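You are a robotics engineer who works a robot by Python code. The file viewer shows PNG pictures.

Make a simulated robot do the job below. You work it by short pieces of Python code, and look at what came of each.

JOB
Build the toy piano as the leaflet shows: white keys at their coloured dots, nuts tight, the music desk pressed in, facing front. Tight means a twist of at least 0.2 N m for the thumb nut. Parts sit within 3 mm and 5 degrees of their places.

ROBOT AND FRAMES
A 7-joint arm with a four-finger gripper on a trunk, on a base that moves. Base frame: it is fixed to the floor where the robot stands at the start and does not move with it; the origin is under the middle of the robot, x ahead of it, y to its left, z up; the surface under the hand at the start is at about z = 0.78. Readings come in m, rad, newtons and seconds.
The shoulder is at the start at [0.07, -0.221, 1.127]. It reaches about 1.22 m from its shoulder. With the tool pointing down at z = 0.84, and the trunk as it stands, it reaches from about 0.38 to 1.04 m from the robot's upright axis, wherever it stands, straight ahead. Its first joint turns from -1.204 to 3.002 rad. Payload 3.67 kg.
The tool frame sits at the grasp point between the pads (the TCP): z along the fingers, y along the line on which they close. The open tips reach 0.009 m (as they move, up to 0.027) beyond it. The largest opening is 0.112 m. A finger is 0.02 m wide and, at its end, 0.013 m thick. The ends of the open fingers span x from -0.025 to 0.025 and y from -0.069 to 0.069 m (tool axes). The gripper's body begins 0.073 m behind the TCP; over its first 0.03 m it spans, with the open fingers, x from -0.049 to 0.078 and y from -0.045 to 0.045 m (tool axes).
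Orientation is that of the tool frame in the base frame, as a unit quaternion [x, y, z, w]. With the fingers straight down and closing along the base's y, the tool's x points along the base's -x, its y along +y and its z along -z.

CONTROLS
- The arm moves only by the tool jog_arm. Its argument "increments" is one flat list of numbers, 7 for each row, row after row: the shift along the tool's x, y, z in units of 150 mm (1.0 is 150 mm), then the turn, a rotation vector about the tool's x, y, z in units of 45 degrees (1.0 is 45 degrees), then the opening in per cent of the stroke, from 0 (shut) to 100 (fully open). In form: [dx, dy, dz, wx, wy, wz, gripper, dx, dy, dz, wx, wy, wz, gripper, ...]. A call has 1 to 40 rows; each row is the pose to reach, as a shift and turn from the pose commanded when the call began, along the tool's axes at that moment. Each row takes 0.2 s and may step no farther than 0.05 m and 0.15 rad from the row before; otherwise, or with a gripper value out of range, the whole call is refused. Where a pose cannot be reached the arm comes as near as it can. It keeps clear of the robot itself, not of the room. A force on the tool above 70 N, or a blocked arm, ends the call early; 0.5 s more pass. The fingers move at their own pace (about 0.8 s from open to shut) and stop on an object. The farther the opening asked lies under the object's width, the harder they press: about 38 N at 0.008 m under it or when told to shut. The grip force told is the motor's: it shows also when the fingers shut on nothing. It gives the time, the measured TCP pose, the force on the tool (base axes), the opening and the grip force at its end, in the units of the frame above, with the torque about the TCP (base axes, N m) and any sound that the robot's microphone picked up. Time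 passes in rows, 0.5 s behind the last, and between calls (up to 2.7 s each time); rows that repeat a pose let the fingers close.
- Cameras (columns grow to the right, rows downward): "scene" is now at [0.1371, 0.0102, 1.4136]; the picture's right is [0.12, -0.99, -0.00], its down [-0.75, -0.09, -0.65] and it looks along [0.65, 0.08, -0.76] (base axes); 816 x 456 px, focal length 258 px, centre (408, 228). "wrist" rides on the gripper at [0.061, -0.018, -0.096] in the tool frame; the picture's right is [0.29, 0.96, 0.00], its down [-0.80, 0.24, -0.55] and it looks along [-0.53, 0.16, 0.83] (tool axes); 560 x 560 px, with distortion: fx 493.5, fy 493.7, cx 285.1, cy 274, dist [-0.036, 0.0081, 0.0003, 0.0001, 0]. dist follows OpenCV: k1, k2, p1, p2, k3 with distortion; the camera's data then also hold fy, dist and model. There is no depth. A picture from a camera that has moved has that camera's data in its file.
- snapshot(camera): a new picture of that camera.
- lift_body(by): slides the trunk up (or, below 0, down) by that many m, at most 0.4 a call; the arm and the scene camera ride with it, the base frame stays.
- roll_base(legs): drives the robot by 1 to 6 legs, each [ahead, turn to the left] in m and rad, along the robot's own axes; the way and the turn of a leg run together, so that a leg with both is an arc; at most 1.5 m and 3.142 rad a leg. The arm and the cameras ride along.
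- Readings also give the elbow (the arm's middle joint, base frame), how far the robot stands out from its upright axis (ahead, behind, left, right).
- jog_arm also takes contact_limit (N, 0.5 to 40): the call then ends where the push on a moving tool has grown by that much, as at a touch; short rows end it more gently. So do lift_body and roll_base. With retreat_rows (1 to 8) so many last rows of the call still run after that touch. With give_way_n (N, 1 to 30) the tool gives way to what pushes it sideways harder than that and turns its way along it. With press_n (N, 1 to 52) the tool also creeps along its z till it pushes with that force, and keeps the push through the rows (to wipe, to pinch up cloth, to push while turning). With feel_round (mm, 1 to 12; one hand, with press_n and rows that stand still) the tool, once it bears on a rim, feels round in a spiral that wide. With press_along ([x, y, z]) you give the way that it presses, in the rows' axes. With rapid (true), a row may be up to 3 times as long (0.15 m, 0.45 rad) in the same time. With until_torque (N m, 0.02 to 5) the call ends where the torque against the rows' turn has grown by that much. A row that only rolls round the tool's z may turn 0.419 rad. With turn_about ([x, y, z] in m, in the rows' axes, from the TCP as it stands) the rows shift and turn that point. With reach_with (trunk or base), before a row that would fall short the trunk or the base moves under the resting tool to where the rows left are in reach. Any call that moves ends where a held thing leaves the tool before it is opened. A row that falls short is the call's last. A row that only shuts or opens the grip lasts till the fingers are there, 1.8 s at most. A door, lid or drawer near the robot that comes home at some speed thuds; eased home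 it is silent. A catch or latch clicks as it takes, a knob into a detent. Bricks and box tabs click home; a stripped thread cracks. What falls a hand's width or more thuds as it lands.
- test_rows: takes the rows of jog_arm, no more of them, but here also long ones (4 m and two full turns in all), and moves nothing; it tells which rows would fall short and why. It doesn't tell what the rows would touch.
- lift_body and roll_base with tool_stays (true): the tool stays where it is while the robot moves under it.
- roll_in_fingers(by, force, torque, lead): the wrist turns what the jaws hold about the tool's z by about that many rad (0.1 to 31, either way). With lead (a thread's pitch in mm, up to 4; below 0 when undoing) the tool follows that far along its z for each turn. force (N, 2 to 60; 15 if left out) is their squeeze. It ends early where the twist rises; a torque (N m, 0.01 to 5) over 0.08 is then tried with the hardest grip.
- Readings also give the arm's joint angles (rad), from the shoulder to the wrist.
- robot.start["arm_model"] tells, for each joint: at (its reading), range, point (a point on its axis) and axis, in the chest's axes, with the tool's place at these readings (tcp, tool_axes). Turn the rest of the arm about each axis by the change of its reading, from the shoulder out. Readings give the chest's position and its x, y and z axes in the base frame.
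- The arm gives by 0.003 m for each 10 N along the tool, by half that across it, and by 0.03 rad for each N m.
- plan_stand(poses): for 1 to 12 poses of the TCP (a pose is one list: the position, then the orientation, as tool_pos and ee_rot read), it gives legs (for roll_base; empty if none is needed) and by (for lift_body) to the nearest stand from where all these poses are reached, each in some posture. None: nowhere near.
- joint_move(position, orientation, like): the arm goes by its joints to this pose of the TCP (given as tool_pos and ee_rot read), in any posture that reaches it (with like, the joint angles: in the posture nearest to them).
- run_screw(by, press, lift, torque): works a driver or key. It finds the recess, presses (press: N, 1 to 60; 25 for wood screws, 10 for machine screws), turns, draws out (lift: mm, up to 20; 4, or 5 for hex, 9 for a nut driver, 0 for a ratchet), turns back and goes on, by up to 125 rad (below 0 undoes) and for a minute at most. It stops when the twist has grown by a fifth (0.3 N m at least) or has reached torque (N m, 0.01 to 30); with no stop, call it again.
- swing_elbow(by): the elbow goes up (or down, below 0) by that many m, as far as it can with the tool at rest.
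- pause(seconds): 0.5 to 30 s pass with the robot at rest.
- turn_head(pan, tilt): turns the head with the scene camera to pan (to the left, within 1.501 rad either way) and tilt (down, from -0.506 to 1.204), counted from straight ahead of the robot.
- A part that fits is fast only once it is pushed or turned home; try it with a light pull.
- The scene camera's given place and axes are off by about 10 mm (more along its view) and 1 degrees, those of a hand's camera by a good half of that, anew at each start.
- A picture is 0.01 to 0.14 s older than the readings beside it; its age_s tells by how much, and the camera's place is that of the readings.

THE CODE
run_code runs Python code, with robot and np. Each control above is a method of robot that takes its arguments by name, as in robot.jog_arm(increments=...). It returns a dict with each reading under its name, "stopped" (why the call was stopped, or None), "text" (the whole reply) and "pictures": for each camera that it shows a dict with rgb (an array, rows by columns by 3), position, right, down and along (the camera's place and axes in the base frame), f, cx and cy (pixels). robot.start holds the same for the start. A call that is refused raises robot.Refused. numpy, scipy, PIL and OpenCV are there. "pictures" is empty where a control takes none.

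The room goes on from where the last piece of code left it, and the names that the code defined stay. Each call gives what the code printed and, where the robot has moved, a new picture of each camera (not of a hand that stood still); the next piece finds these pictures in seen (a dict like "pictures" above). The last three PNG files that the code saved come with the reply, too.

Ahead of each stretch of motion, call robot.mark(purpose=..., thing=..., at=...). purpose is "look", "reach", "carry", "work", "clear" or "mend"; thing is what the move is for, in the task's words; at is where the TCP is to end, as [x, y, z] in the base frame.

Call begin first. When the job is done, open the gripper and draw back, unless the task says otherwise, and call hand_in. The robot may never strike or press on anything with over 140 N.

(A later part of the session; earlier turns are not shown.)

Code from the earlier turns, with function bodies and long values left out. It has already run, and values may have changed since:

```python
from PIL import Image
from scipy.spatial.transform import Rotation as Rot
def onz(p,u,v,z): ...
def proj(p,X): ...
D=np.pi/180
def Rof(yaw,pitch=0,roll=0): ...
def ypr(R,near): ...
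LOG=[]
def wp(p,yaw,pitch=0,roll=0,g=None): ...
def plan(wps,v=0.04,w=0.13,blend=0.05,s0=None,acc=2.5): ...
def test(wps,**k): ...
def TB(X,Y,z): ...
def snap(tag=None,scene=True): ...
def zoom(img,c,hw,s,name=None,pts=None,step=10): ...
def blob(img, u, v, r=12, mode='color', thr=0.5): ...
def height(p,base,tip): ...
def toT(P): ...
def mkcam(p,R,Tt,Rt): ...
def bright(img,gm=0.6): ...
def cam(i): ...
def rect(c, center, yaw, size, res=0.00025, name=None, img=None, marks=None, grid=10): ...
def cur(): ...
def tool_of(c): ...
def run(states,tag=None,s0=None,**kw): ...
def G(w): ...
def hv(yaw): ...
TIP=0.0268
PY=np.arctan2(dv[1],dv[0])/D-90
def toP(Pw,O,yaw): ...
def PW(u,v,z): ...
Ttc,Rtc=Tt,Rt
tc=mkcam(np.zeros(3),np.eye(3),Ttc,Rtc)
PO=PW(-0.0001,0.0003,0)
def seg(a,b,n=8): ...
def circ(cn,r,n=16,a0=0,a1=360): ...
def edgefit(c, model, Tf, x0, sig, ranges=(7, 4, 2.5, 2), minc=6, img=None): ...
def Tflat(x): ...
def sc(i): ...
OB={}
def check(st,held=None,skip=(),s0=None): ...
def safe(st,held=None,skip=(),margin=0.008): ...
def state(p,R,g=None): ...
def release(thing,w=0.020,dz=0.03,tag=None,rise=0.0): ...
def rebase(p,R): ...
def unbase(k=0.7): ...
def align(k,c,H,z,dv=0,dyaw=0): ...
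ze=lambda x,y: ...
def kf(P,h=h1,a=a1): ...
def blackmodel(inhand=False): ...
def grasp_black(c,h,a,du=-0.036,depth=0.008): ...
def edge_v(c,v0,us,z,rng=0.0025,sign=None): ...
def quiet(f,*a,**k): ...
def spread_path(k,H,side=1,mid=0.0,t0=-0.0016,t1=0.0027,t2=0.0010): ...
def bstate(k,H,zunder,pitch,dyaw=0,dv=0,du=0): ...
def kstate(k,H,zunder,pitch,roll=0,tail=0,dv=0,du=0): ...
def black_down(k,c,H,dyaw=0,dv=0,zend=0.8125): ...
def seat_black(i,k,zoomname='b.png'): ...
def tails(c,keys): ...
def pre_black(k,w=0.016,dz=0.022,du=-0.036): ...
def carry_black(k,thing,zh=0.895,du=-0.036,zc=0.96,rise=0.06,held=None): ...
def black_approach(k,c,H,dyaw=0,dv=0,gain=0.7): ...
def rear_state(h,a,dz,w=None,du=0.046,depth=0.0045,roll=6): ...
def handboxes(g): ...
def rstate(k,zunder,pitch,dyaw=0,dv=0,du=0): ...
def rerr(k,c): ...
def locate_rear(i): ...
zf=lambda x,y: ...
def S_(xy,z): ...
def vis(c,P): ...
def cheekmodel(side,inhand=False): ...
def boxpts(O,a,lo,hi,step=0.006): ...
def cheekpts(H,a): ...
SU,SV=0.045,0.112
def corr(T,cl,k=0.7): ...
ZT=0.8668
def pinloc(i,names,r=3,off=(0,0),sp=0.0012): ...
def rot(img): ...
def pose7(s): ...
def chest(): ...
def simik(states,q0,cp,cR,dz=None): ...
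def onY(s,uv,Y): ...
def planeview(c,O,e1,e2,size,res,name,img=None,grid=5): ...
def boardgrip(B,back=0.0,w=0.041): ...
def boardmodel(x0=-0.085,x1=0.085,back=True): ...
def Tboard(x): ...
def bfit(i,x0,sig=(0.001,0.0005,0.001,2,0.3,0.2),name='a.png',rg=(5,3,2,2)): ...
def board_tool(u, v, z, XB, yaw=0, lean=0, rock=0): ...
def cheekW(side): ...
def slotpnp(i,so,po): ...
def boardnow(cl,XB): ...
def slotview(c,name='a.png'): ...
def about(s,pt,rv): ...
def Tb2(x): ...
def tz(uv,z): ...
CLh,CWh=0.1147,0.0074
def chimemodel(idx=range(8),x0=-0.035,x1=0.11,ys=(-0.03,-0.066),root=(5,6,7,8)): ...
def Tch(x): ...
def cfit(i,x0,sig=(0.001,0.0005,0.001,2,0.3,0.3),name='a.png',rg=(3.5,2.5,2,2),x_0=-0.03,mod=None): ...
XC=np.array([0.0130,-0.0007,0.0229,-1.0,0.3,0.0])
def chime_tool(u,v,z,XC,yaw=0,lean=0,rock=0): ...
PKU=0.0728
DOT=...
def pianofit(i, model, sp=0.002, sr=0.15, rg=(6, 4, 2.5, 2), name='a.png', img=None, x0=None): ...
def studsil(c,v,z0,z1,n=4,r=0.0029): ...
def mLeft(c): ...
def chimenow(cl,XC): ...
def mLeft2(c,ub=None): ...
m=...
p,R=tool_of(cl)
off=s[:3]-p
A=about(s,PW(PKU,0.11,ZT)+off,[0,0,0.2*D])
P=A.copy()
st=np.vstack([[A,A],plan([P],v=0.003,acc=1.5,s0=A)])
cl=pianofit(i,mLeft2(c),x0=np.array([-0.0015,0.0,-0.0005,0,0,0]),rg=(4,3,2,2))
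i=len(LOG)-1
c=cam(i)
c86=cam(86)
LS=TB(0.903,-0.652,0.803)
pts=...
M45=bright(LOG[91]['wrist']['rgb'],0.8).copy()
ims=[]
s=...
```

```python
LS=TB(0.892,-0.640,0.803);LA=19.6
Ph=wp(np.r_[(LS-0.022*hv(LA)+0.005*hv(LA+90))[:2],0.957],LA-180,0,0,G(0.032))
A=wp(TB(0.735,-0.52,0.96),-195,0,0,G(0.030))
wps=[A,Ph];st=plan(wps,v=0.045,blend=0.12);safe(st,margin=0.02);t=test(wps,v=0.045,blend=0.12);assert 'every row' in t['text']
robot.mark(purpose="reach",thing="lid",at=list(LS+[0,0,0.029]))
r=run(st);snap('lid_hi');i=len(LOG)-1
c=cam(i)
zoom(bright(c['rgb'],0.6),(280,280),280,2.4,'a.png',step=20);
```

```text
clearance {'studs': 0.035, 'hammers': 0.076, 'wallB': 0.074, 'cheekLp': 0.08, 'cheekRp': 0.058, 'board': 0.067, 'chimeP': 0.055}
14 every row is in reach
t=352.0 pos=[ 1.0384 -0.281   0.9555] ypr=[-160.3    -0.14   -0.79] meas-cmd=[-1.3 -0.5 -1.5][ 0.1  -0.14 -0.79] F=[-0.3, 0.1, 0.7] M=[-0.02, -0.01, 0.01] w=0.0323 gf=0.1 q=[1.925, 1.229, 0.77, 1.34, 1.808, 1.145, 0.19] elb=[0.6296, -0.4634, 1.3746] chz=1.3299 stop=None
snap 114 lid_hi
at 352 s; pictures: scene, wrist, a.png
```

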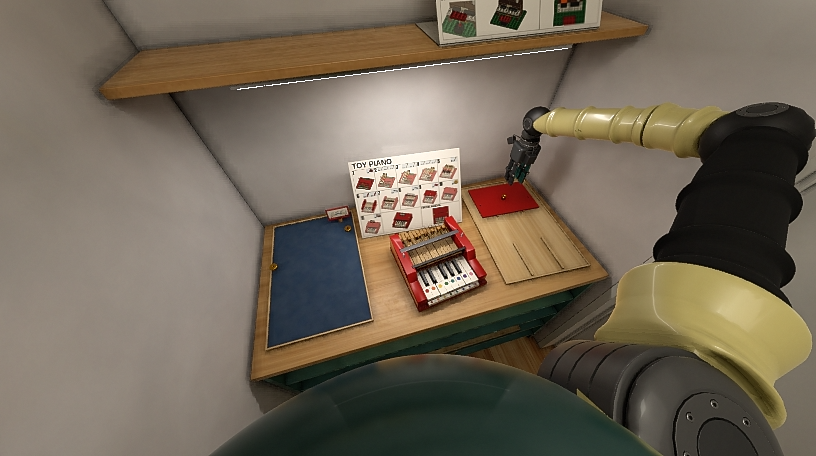

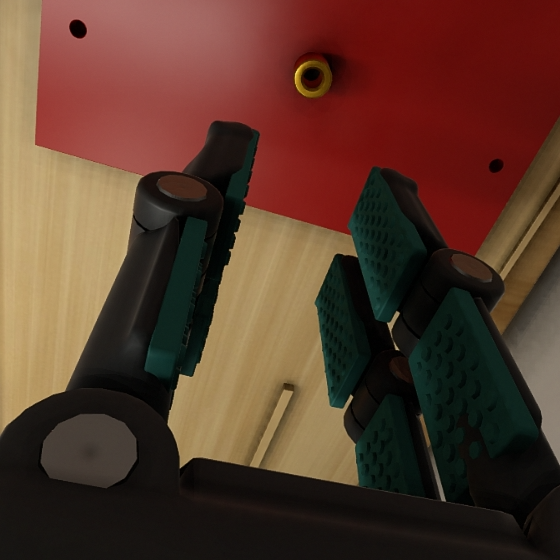

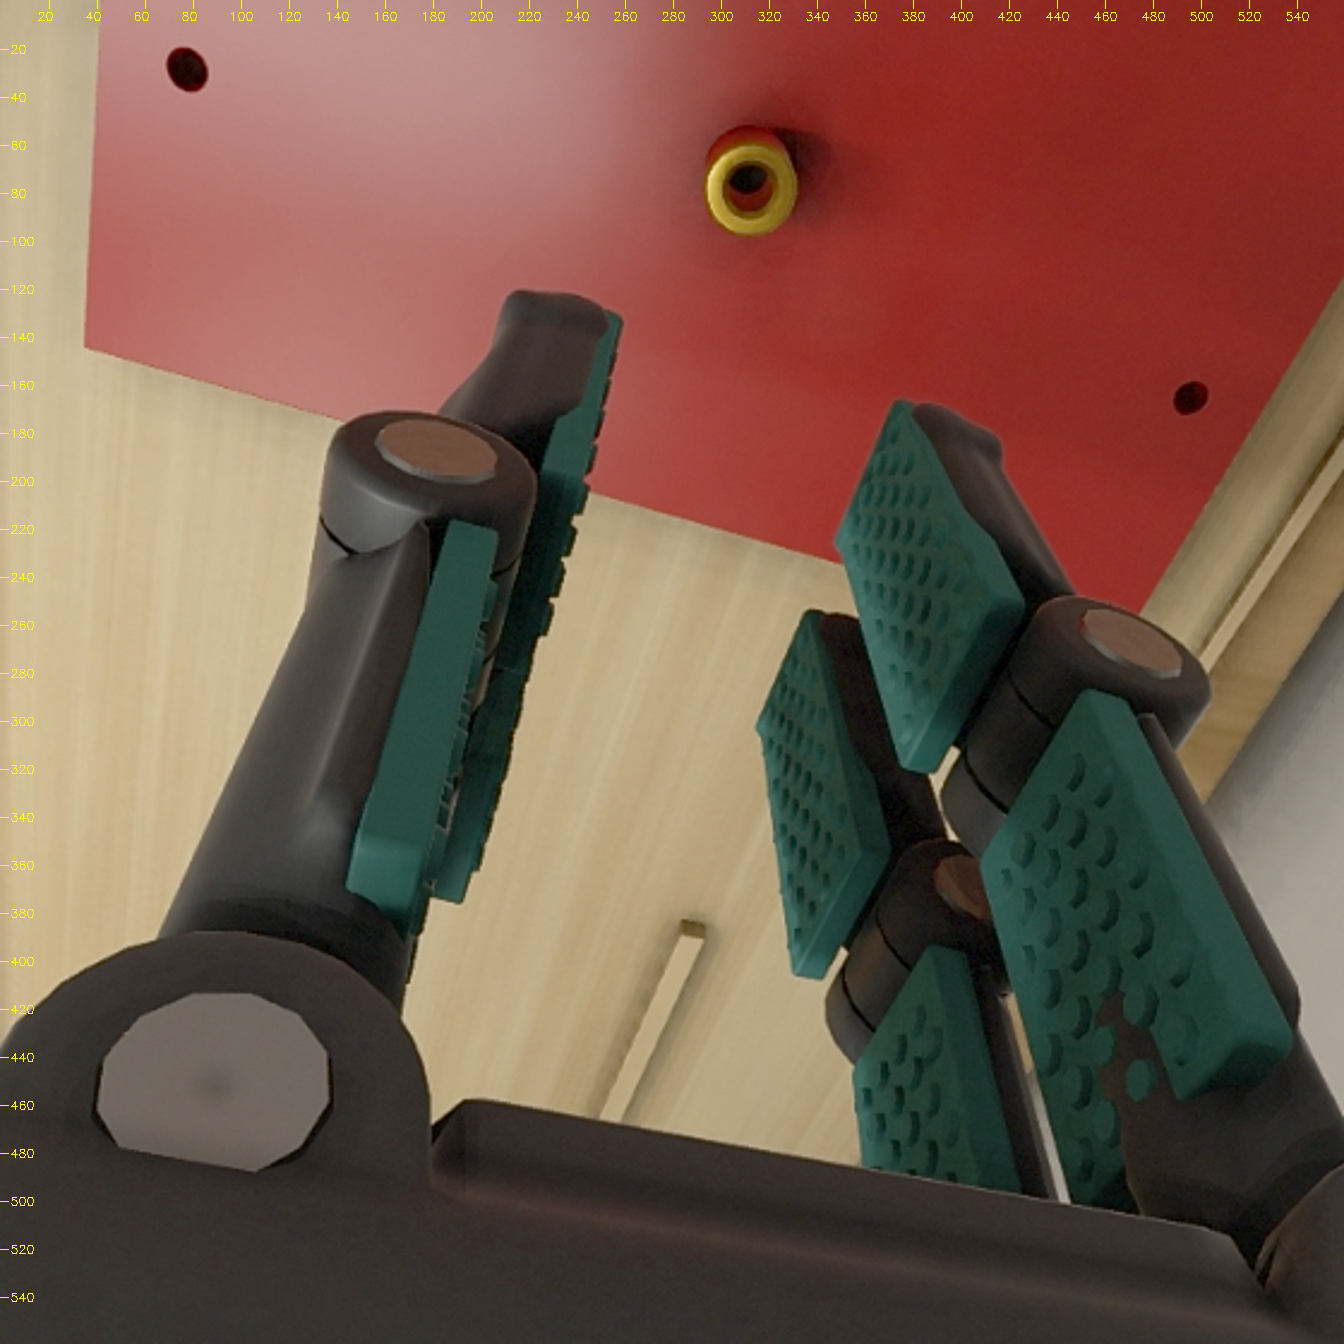

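```python
img=c['rgb']
a1=zoom(bright(img,0.7),(313,75),(30,30),12,step=10);a2=zoom(bright(img,0.6),(78,30),(15,30),12,step=10);a3=zoom(bright(img,0.6),(495,165),(15,30),12,step=10)
Image.fromarray(np.hstack([a1,a2,a3])).save('a.png')
def lidmodel():
    return circ((0,0.112,0),0.0038,16)+circ((0,-0.112,0),0.0038,16)
hL=blob(img,77.5,28.5,13)[0];hR=blob(img,495.5,165.5,11)[0]
for z in(0.800,0.802,0.804): print(z,np.linalg.norm(onz(c,*hL,z)-onz(c,*hR,z)))
z0=0.802;Hm=(onz(c,*hL,z0)+onz(c,*hR,z0))/2;d=onz(c,*hL,z0)-onz(c,*hR,z0);a0=np.arctan2(d[1],d[0])/D-90
x,inf=edgefit(c,lidmodel(),Tflat,np.r_[Hm,a0],[0.002,0.002,0.003,1],ranges=(3,2,2));print(x,inf['med'],np.round(inf['rr'],1));L114=x.copy()
O=x[:3]*[1,1,0]
print([np.round(toP(onz(c,*q,x[2]),O,x[3])*1000,1)[:2].tolist() for q in[(35,144.5),(140,174.8),(247,205),(348,234),(41,5),(555,123),(478,251)]])
for h in(0.014,0.016,0.018): print(h,np.round(toP(onz(c,313,78.5,x[2]+h),O,x[3])*1000,1))
rect(c,x[:3]+0.018*hv(x[3])+[0,0,0.016],x[3]*D,(0.04,0.04),0.00005,'b.png',img=bright(img,0.7),grid=2);
```

```text
0.8 0.22716559037581688
0.802 0.2254193928660933
0.804 0.22367319535636979
[ 1.0462 -0.2809  0.8037 19.2895] 0.29456018443223636 [-0.4 -0.3 -0.4 -0.4 -0.4 -0.3 -0.4 -0.6 -0.6 -0.7 -0.7 -0.5 -0.5 -0.5 -0.4 -0.3 -0.  -0.1  0.  -0.1 -0.1  0.1  0.1 -0.2 -0.4 -0.1  0.1  0.1 -0.  -0.  -0.1
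 -0.1]
[[-64.6, 129.0], [-64.8, 72.1], [-64.6, 10.9], [-64.5, -50.9], [5.2, 129.4], [30.2, -129.6], [-51.2, -130.1]]
0.014 [ 14.4  -0.7 817.7]
0.016 [ 14.8  -0.5 819.7]
0.018 [ 15.2  -0.2 821.7]
at 352 s; pictures: a.png, b.png
```

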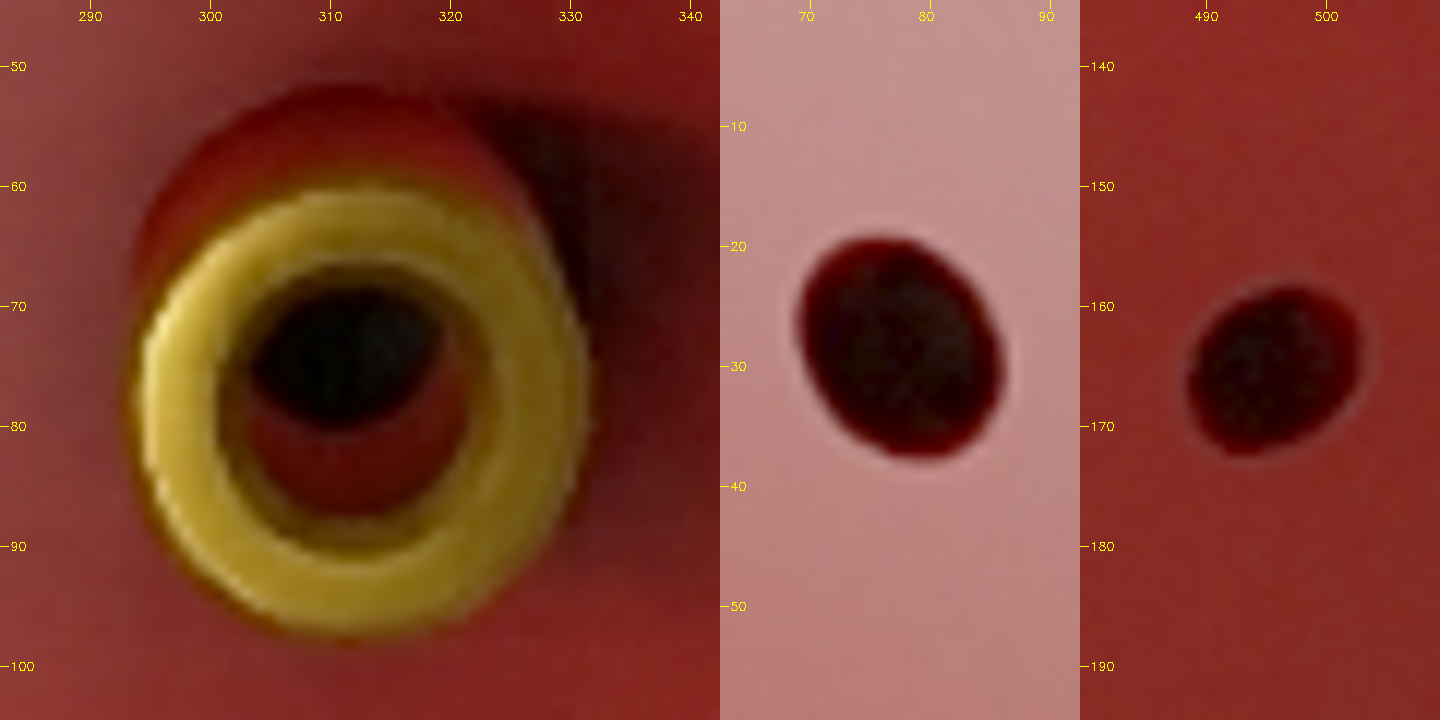

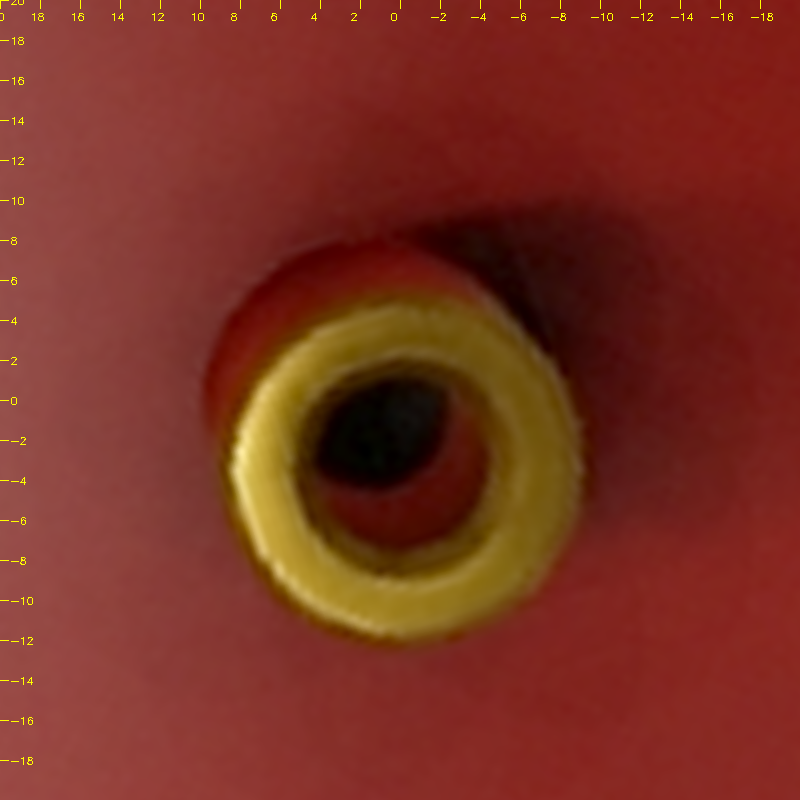

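```python
SK=0.015
Sk=L114[:3]+SK*hv(L114[3])
T=wp(np.r_[Sk[:2],0.858],L114[3]-180,0,0,G(0.032));P=corr(T,c,0.6)
st=plan([P],v=0.035);safe(st,margin=0.02)
r=run(st);snap('lid_pre');i=len(LOG)-1
c2=cam(i)
def sockmodel(h): return circ((SK,0,h),0.0055,16)+circ((SK,0,h-0.0005),0.009,10,100,260)+circ((SK,0,0),0.009,8,-50,80)
def frontedge(v0,v1,n=10): return seg((-0.0646,v0,0),(-0.0646,v1,0),n)
zoom(bright(c2['rgb'],0.6),(300,270),(130,130),5,'a.png',step=20,pts=proj(c2,[Tflat(L114)[0]@m[0]+L114[:3] for m in sockmodel(0.017)+frontedge(-0.02,0.02)]));
```

```text
delta [ 22.6   4.3 -97.1] [-0.28  0.13  0.42]
clearance {'wallB': 0.051}
t=354.4 pos=[ 1.0626 -0.278   0.8561] ypr=[-160.77    0.28   -0.4 ] meas-cmd=[ 0.3 -1.8 -3.8][-0.09  0.15 -0.81] F=[-0.1, -0.6, 0.8] M=[-0.03, 0.04, 0.05] w=0.0323 gf=0.0 q=[1.686, 1.103, 0.789, 1.134, 1.957, 0.995, 0.079] elb=[0.672, -0.4086, 1.3317] chz=1.3281 stop=None
snap 115 lid_pre
at 354 s; pictures: scene, wrist, a.png
```

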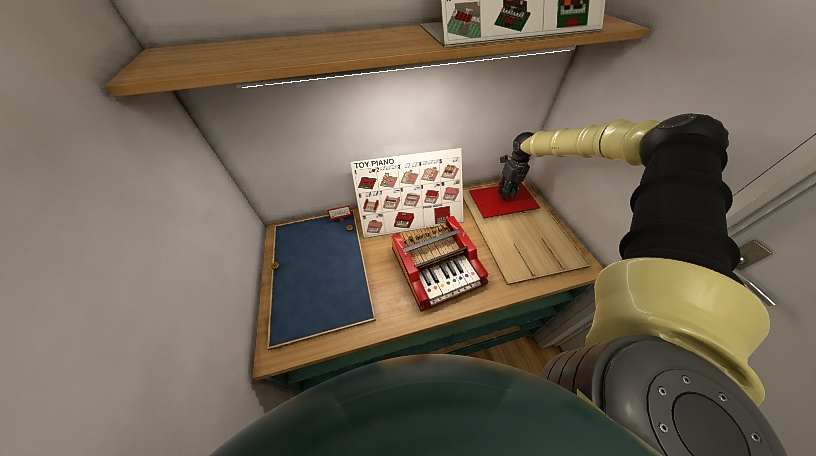

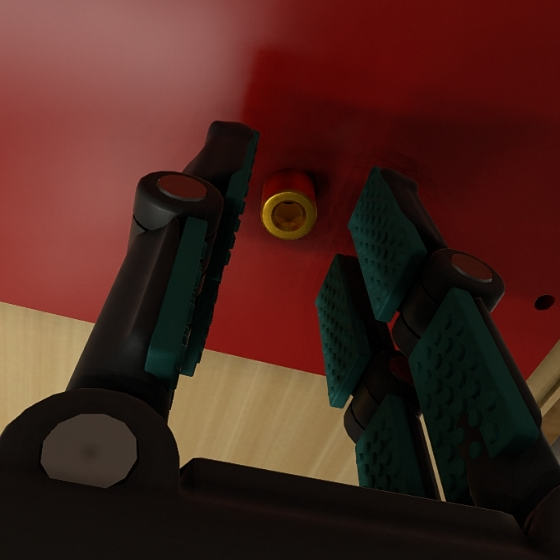

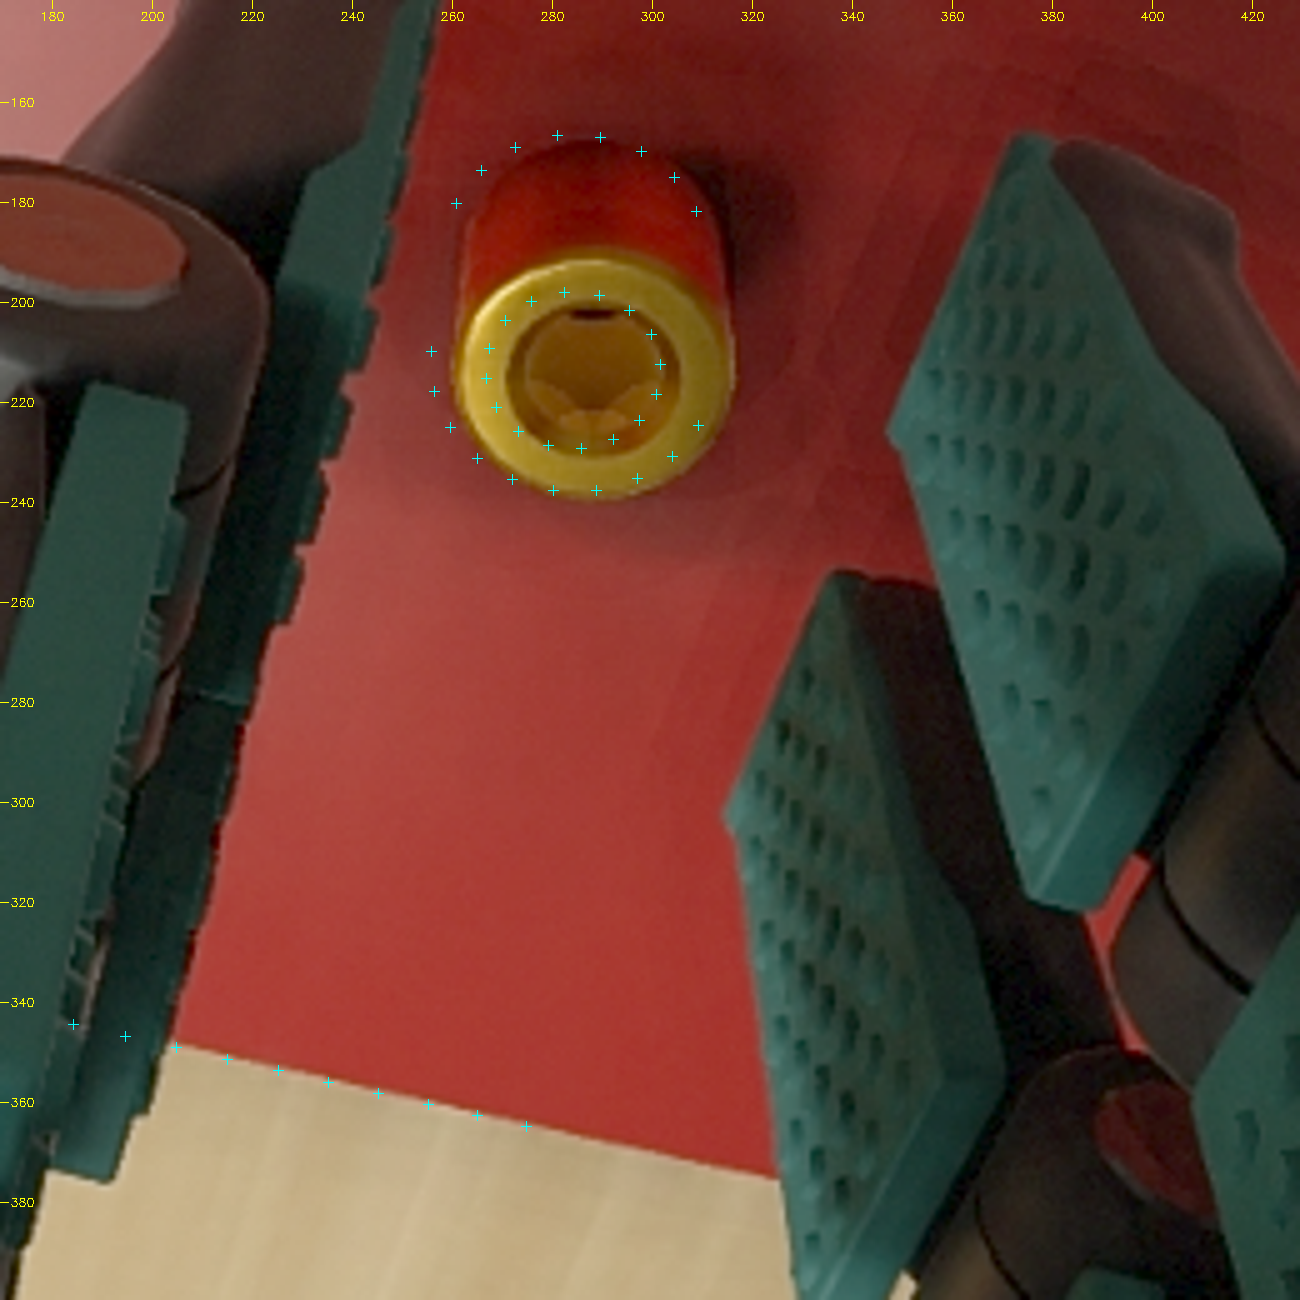

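```python
SH=0.017
def lidnear(): return sockmodel(SH)+frontedge(0.0,-0.038)+frontedge(0.05,0.08,6)+circ((0,-0.112,0),0.0039,12)
x,inf=edgefit(c2,lidnear(),Tflat,L114+np.r_[-0.0013*hv(L114[3]+90),0],[0.002,0.002,0.001,0.5],ranges=(3,2,2));print(x,{q:inf[q] for q in('n','N','med','bad','sd')},np.round(inf['rr'],1));L115=x.copy()
Sk=L115[:3]+SK*hv(L115[3])
T=wp(np.r_[Sk[:2],L115[2]+0.0025+TIP],L115[3]-180,0,0,G(0.032));P=corr(T,c2,0.7)
r=run(plan([P],v=0.008,acc=1.5),contact_limit=5);snap('lid_at');i=len(LOG)-1
c3=cam(i)
x,inf=edgefit(c3,sockmodel(SH)+frontedge(0.0,-0.03)+frontedge(0.055,0.07,5),Tflat,L115,[0.002,0.002,0.001,0.5],ranges=(6,3,2,2))
p,R=tool_of(c3);print(x,{q:inf[q] for q in('n','N','med','bad')},'socket in tool',(x[:3]+SK*hv(x[3])-p)@R,ypr(R,cur()[3])/D);L116=x.copy()
zoom(bright(c3['rgb'],0.6),(280,280),280,2,'a.png',step=20,pts=inf['uv']);
```

```text
[ 1.0465 -0.2825  0.8031 19.2855] {'n': 60, 'N': 62, 'med': 0.3177782151405397, 'bad': 6, 'sd': array([0.0001, 0.0001, 0.0001, 0.0467])} [ 0.8  1.4  0.2 -0.  -0.4 -0.8 -1.1 -1.1 -1.2 -0.8 -0.6 -0.3  0.2  0.6  0.7  0.9  1.6  0.8  0.8  0.4  0.4  0.3 -0.2 -0.2  0.   0.7  0.6  0.3  0.9 -0.  -0.4
 -0.6 -0.6  1.2  0.3  0.   0.2  0.1  0.1  0.2  0.1  0.2  0.1  0.  -0.3 -0.3 -0.3 -0.3  0.3  0.4  0.4  0.8  0.6  0.2  0.   0.1 -0.  -0.1 -0.3 -0.1]
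delta [ -1.   -0.1 -23.5] [ 0.03 -0.17  0.25]
t=356.0 pos=[ 1.0609 -0.2758  0.8337] ypr=[-160.77   -0.09    0.13] meas-cmd=[-0.4  0.4 -2.7][-0.13 -0.06 -0.54] F=[0.7, -0.4, 0.5] M=[0.0, 0.0, -0.01] w=0.0323 gf=0.0 q=[1.648, 1.086, 0.787, 1.121, 1.962, 0.956, 0.082] elb=[0.6757, -0.4005, 1.3209] chz=1.3278 stop=None
snap 116 lid_at
[ 1.0451 -0.2822  0.8022 19.2257] {'n': 47, 'N': 49, 'med': 0.31326993051733015, 'bad': 7} socket in tool [-0.0014  0.0015  0.0313] [-160.7268   -0.153     0.1753]
at 356 s; pictures: scene, wrist, a.png
```

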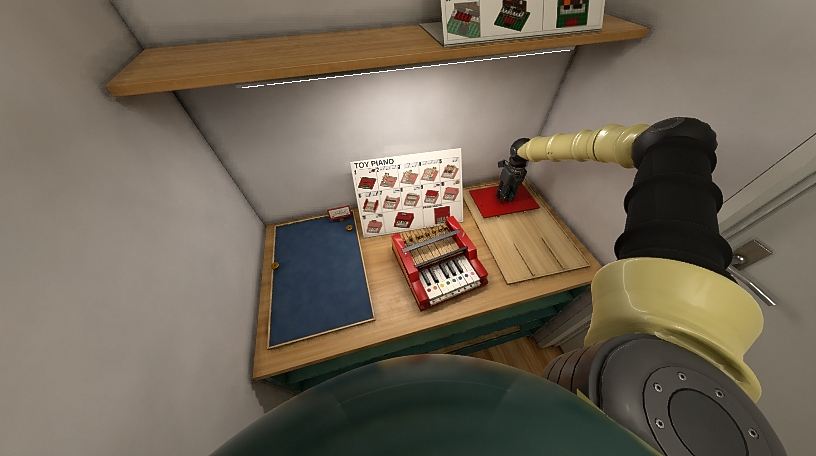

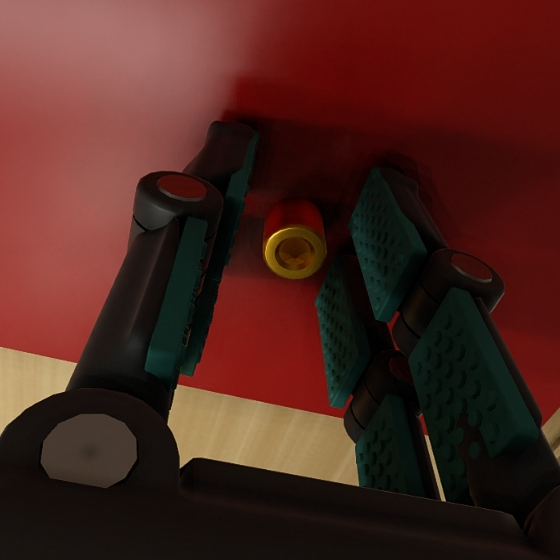

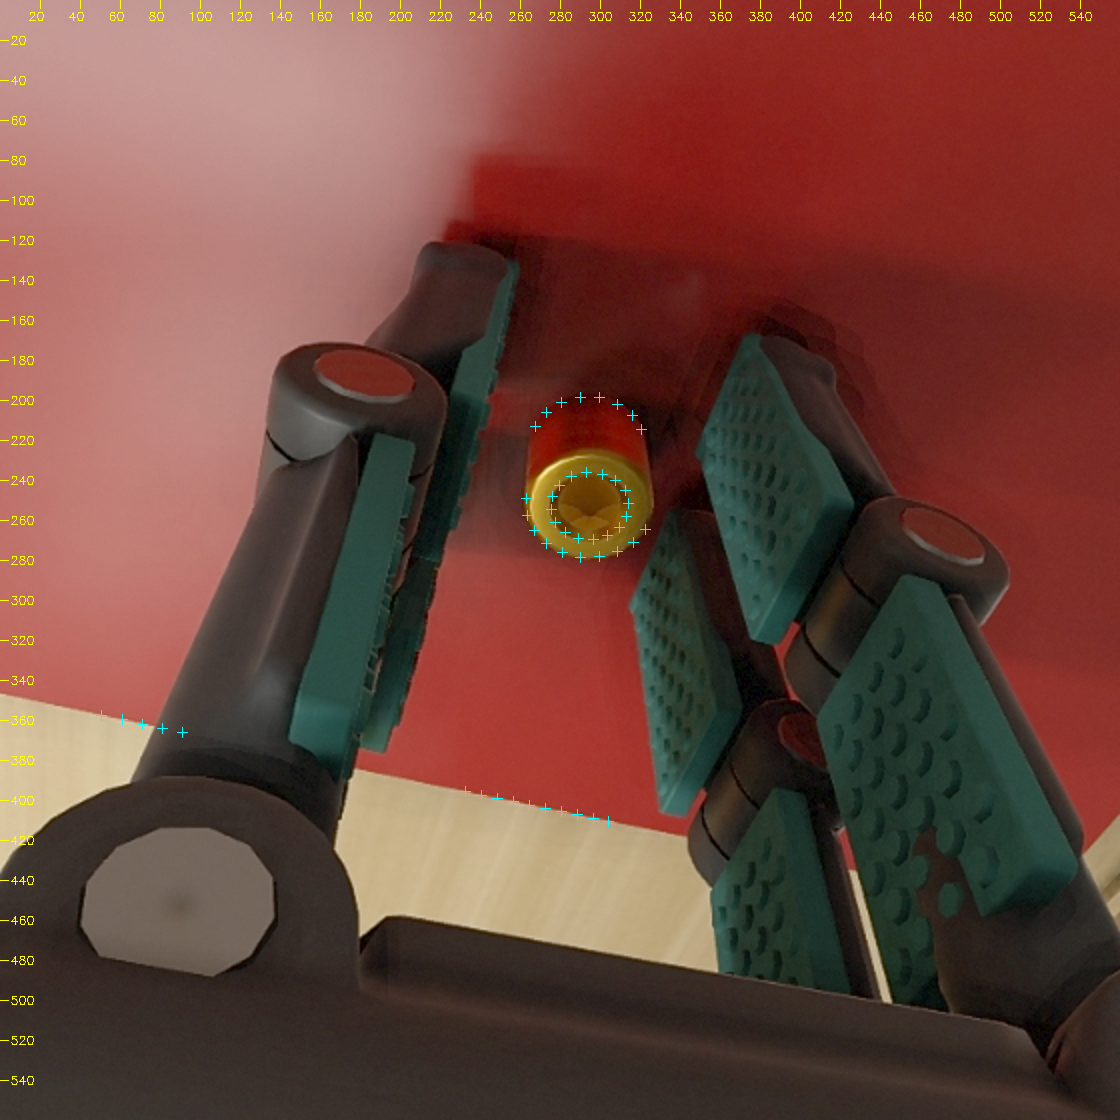

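```python
s=cur();s[:3]+=R@np.array([-0.0011,0.0011,0.0013]);g=s.copy();g[6]=0
r=run([s,g,g]);snap('lid_grip')
def Tl(x): # middle between the holes, on the lid's top, in the tool frame; yaw, pitch, roll (deg)
    return np.diag([1.,-1,-1])@Rot.from_euler('ZYX',np.array(x[3:6])*D).as_matrix(),x[:3]
def lfit(i,x0,sig=(0.001,0.001,0.001,0.5,0.3,0.3),rg=(6,3,2,2),name='a.png',mod=None):
    ch=dict(tc,rgb=LOG[i]['wrist']['rgb'])
    x,inf=edgefit(ch,mod or (circ((SK,0,SH),0.0055,12,130,410)+circ((SK,0,SH-0.0005),0.009,7,170,260)+frontedge(0.0,-0.022)+frontedge(0.05,0.072,8)),Tl,np.array(x0,float),sig,ranges=rg)
    print('in hand',x.round(4),{q:inf[q] for q in('n','N','med','bad','sd')})
    if name: zoom(bright(ch['rgb'],0.6),(280,280),280,2.2,name,pts=inf['uv'],step=20)
    return x
XL=lfit(len(LOG)-1,[-SK,0,0.030,0,0,0])
```

```text
t=356.9 pos=[ 1.0601 -0.2775  0.8323] ypr=[-160.89   -0.09    0.13] meas-cmd=[-0.5  0.1 -2.8][-0.24 -0.06 -0.54] F=[0.1, -0.2, -0.1] M=[0.01, 0.0, -0.06] w=0.0151 gf=38.0 q=[1.641, 1.087, 0.789, 1.114, 1.969, 0.955, 0.073] elb=[0.6778, -0.4025, 1.3204] chz=1.3287 stop=None
   > mean force: [-0.25, 0.43, 0.37]
snap 117 lid_grip
in hand [-0.0158  0.0001  0.0296  0.1169  0.0058  0.1968] {'n': 37, 'N': 37, 'med': 0.1537898734022317, 'bad': 7, 'sd': array([0.0004, 0.0002, 0.0006, 0.3291, 0.1853, 0.2987])}
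at 357 s; pictures: scene, wrist, a.png
```

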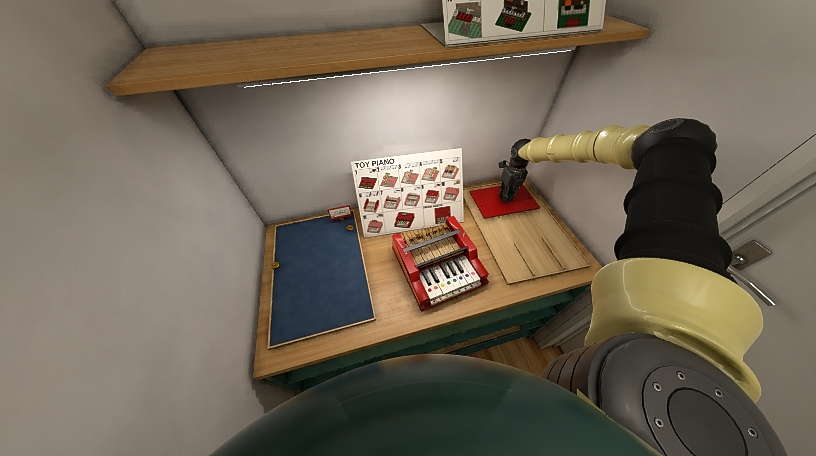

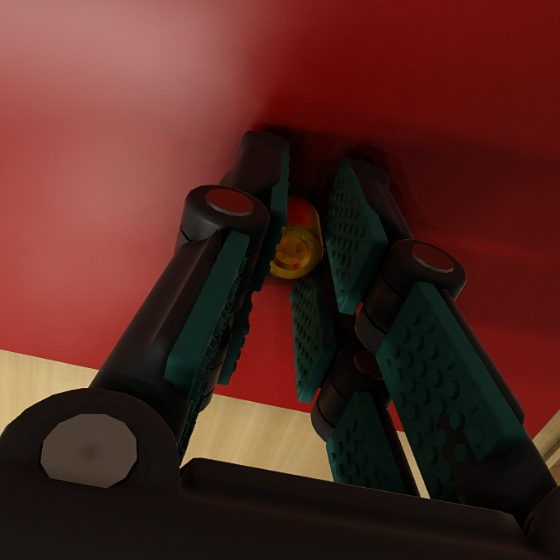

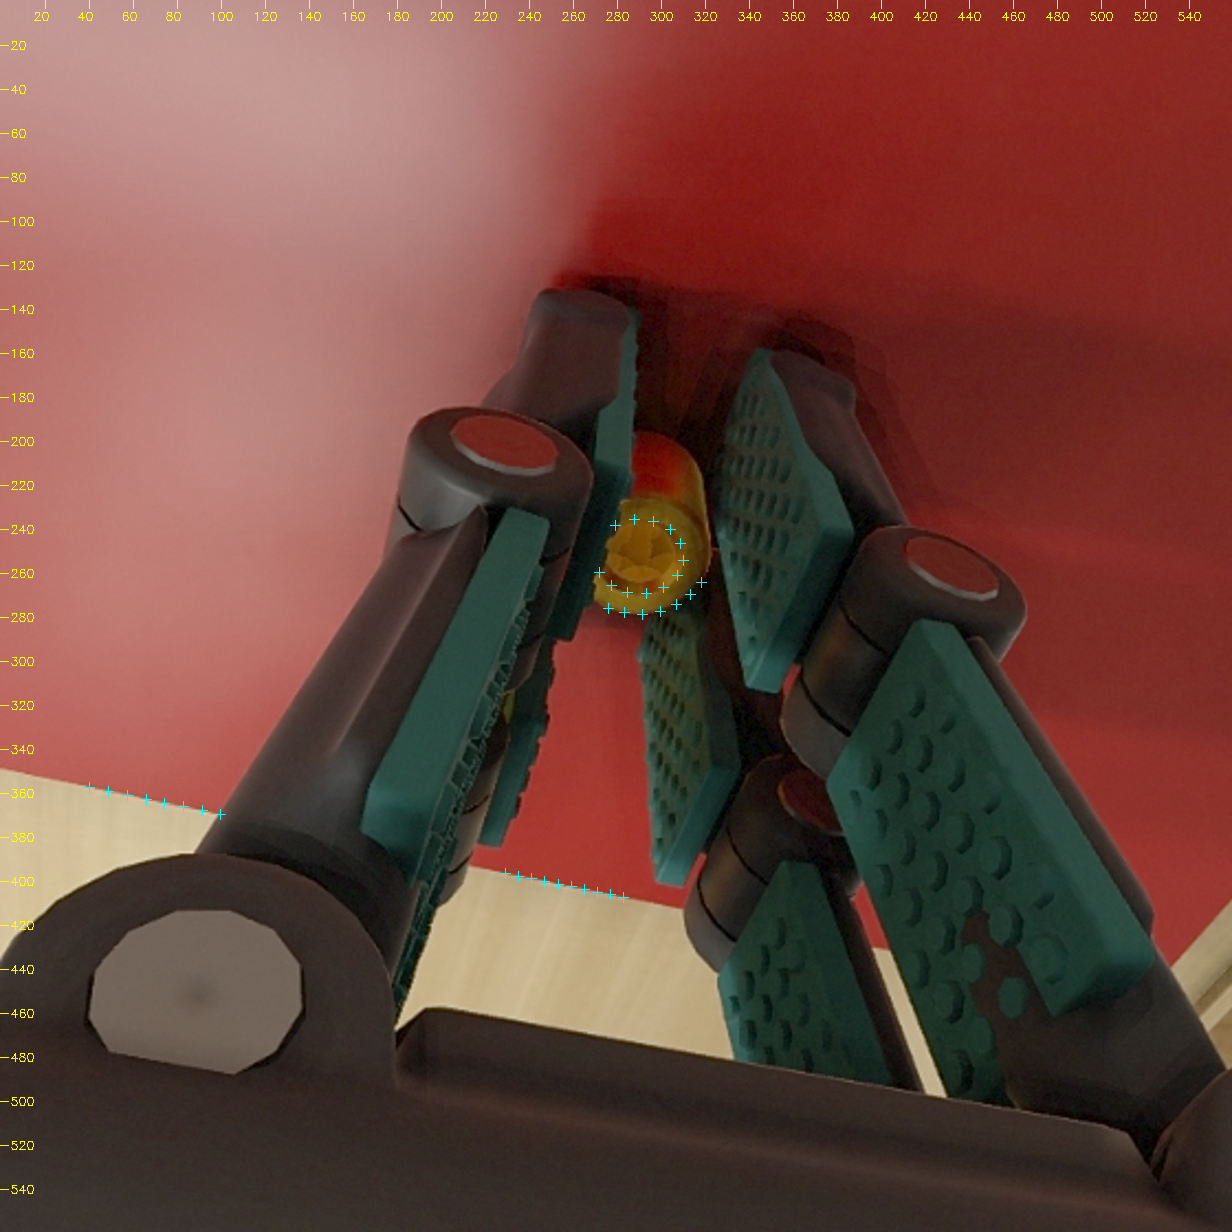

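```python
c77=pinloc(77,['pinE','pinF','pinF#','pinG','pinG#','pinA'],r=2,off=(2,0.4))
c88=pinloc(88,['pinF','pinF#','pinG','pinG#','pinA','pinA#','pinB'],r=2)
KN=['C','D','E','F','G','A','B','C2'];KV=dict(zip(KN,[0.0822,0.0588,0.0353,0.0117,-0.0117,-0.0352,-0.0588,-0.0822]))
for cc,ks in[(c77,['F','G','A','B']),(c88,['F','G','A'])]:
    for k in ks:
        uv=proj(cc,PW(-0.0815,KV[k],0.8265))[0];q=toP(onz(cc,*blob(cc['rgb'],*uv,16)[0],0.8265),PO,PY);print(k,q.round(4));DOT[k]=(DOT[k]+q)/2 if k in DOT else q
HB=[((XL[0]-0.066,-0.131,0.029),(XL[0]+0.106,0.131,0.039))]
def lid_tool(u,v,z,XL,yaw=0):
    Rw=Rot.from_euler('z',(PY+yaw)*D).as_matrix();Rb,tb=Tl(XL);R=Rw@Rb.T
    return state(PW(u,v,z)-R@tb,R)
XL=np.array([-0.0157,0.0001,0.0296,0.1,0,0.1])
Hh=lid_tool(SU+0.03,0,0.887+0.008+0.012,XL)
s=cur();A=s.copy();A[2]=0.955;A[4:6]=0;A[:2]-=0.01*hv(21)[:2]
B=wp(TB(0.76,-0.50,0.958),-156,0,0,0);C=Hh.copy();C[2]=0.955
wps=[A,B,C,Hh];kw=dict(v=0.035,blend=[0.05,0.08,0.02]);st=plan(wps,**kw);safe(st,HB,margin=0.006);t=test(wps,**kw);assert 'every row' in t['text']
robot.mark(purpose="carry",thing="lid",at=list(PW(SU+0.0157,0,ZT+0.008+0.0296)))
r=run(st);snap('lid_hov');i=len(LOG)-1
c=cam(i);XL2=lfit(i,XL,name=None)
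zoom(bright(c['rgb'],0.7),(280,280),280,2.4,'a.png',pts=proj(c,[PW(*q) for q in DOT.values()]),step=20);
```

```text
[[2.0, 0.5], [2.1, 0.2], [1.8, 0.3], [1.9, 0.4], [2.0, 0.6], [2.3, 1.0]]
pnp 77 d [-0.69  0.59 -0.5 ] [0.03 0.02 0.02] res [[-0.1, -0.0], [-0.1, 0.2], [0.2, 0.2], [0.2, 0.1], [0.1, -0.0], [-0.3, -0.4]]
[[-0.7, -0.7], [-1.1, -1.0], [-0.4, -0.7], [-0.1, -0.8], [-0.3, -0.7], [-0.2, -0.9], [-0.2, -0.9]]
pnp 88 d [-0.48 -0.32 -0.52] [-0.02 -0.   -0.02] res [[0.0, -0.2], [0.5, 0.2], [-0.1, -0.1], [-0.3, 0.0], [-0.1, -0.1], [-0.1, 0.1], [0.0, 0.2]]
F [-0.0821  0.0117  0.8265]
G [-0.0818 -0.0113  0.8265]
A [-0.082  -0.0347  0.8265]
B [-0.0818 -0.0588  0.8265]
F [-0.0822  0.0116  0.8265]
G [-0.0819 -0.0113  0.8265]
A [-0.0821 -0.0348  0.8265]
clearance {'studs': 0.006, 'hammers': 0.051, 'leaflet': 0.002, 'wallB': 0.054, 'wallR': 0.081, 'cheekLp': 0.031, 'cheekRp': 0.031, 'board': 0.031, 'chimeP': 0.031}
Traceback (most recent call last):
  File "code174", line 16, in <module>
    wps=[A,B,C,Hh];kw=dict(v=0.035,blend=[0.05,0.08,0.02]);st=plan(wps,**kw);safe(st,HB,margin=0.006);t=test(wps,**kw);assert 'every row' in t['text']
                                                                             ~~~~^^^^^^^^^^^^^^^^^^^^
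  File "code41", line 30, in safe
    o=check(st,held,skip);print('clearance',{k:v for k,v in o.items() if v<0.1});assert min(o.values())>=margin,o
                                                                                        ^^^^^^^^^^^^^^^^^^^^^^^
AssertionError: {'studs': 0.006, 'hammers': 0.051, 'leaflet': 0.002, 'wallL': 9.0, 'wallB': 0.054, 'wallR': 0.081, 'desk': 0.201, 'cheekLp': 0.031, 'cheekRp': 0.031, 'board': 0.031, 'chimeP': 0.031}
at 357 s; pictures: none, as the robot has not moved
```

```python
B=wp(TB(0.73,-0.62,0.955),-158,0,0,0)
wps=[A,B,C,Hh];kw=dict(v=0.035,blend=[0.05,0.08,0.02]);st=plan(wps,**kw);o=check(st,HB);print(o);assert o['leaflet']>0.025 and o['studs']>=0.006
t=test(wps,**kw);assert 'every row' in t['text']
robot.mark(purpose="carry",thing="lid",at=list(PW(SU+0.0157,0,ZT+0.008+0.0296)))
r=run(st);snap('lid_hov');i=len(LOG)-1
c=cam(i);XL2=lfit(i,XL,name=None)
zoom(bright(c['rgb'],0.7),(280,280),280,2.4,'a.png',pts=proj(c,[PW(*q) for q in DOT.values()]),step=20);
```

```text
{'studs': 0.006, 'hammers': 0.051, 'leaflet': 0.055, 'wallL': 9.0, 'wallB': 0.054, 'wallR': 0.081, 'desk': 0.201, 'cheekLp': 0.031, 'cheekRp': 0.031, 'board': 0.031, 'chimeP': 0.031}
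21 every row is in reach
t=361.7 pos=[0.7648 0.0393 0.9375] ypr=[-150.82   -0.03   -0.58] meas-cmd=[-1.3  0.8  0.9][ 0.08 -0.03 -0.68] F=[-1.4, 0.5, -3.1] M=[-0.03, -0.01, 0.01] w=0.0151 gf=37.7 q=[1.901, 1.016, 0.792, 2.018, 1.517, 1.044, 0.956] elb=[0.6864, -0.3741, 1.4001] chz=1.3284 stop=None
snap 118 lid_hov
in hand [-0.0155  0.      0.0292  0.0589  0.0468  0.1683] {'n': 36, 'N': 37, 'med': 0.1538862080543003, 'bad': 8, 'sd': array([0.0004, 0.0002, 0.0006, 0.2821, 0.1901, 0.2532])}
at 362 s; pictures: scene, wrist, a.png
```

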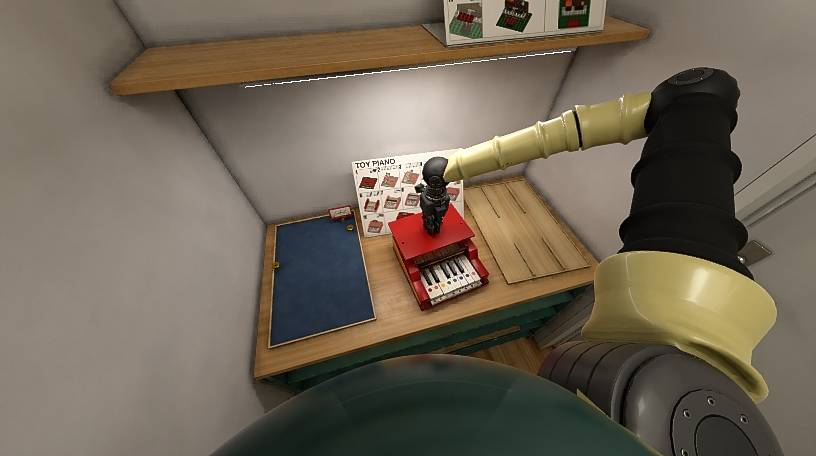

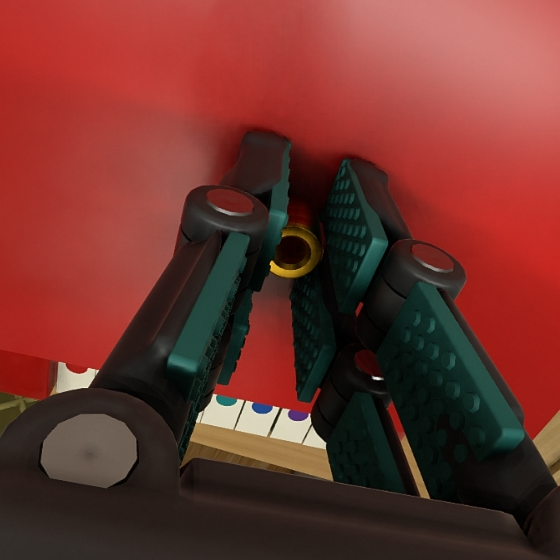

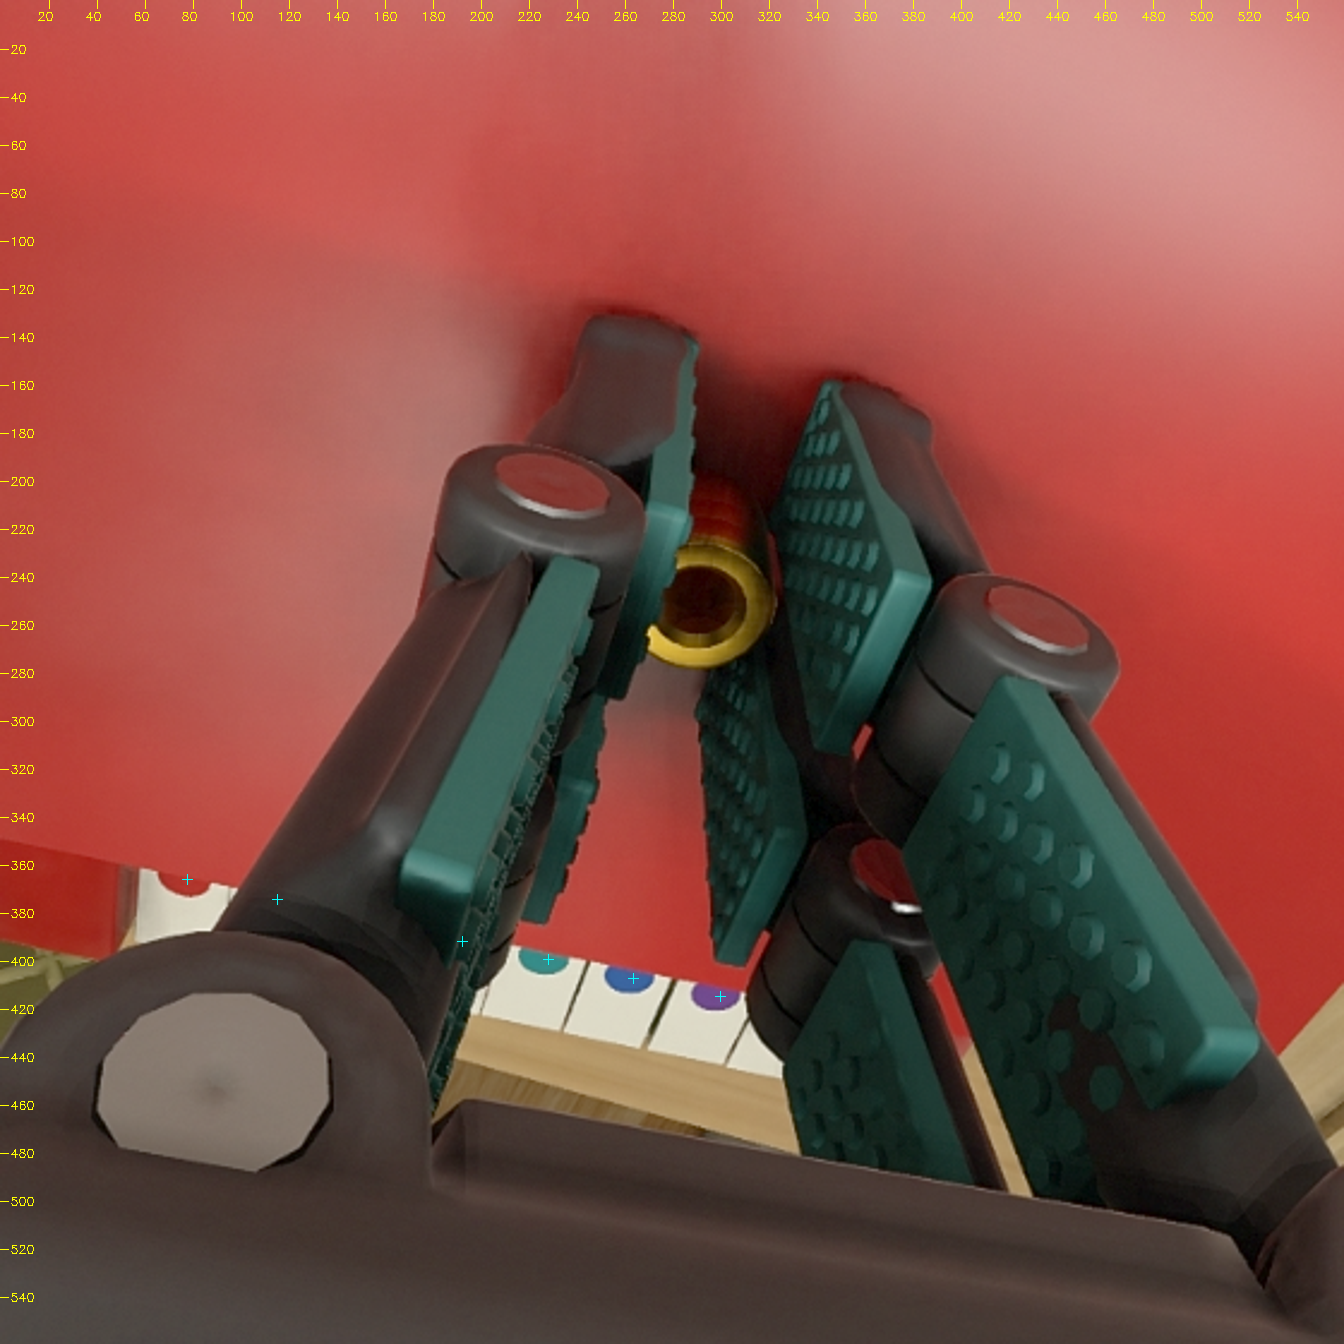

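```python
m=sum([circ(DOT[k],0.0061,10,95,265) for k in('C','G','A','B')],[])
cl=pianofit(118,m,rg=(4,3,2,2),name=None)
def lidnow(cl,XL):
    p,R=tool_of(cl);Rb,tb=Tl(XL);out={}
    for nm,q in{'L':(0,0.112,-0.008),'R':(0,-0.112,-0.008)}.items(): out[nm]=toP(p+R@(tb+Rb@q),PO,PY)
    print({k:np.round(v*1000,1).tolist() for k,v in out.items()},np.round(ypr(R,cur()[3])/D,2));return out
XL=np.array([-0.0156,0.0,0.0294,0.08,0,0.15]);lidnow(cl,XL);lidnow(c,XL)
rect(cl,PW(-0.10,-0.035,0.8265),PY*D,(0.05,0.11),0.0001,'a.png',grid=5)
rect(cl,PW(-0.10,0.105,0.834),PY*D,(0.05,0.07),0.0001,'b.png',grid=5)
rect(c77,PW(-0.10,-0.035,0.8265),PY*D,(0.05,0.11),0.0001,'c.png',grid=5);
```

```text
fit [ 1.64 -0.33  0.79] [0.03 0.04 0.03] {'n': 40, 'N': 40, 'med': 0.18095084177953427, 'bad': 0} sd [0.5  0.56 0.58]
{'L': [74.5, 113.1, 901.9], 'R': [75.4, -110.8, 899.2]} [-150.66   -0.12   -0.55]
{'L': [73.3, 114.2, 901.1], 'R': [74.1, -109.8, 898.5]} [-150.69   -0.14   -0.51]
at 362 s; pictures: a.png, b.png, c.png
```

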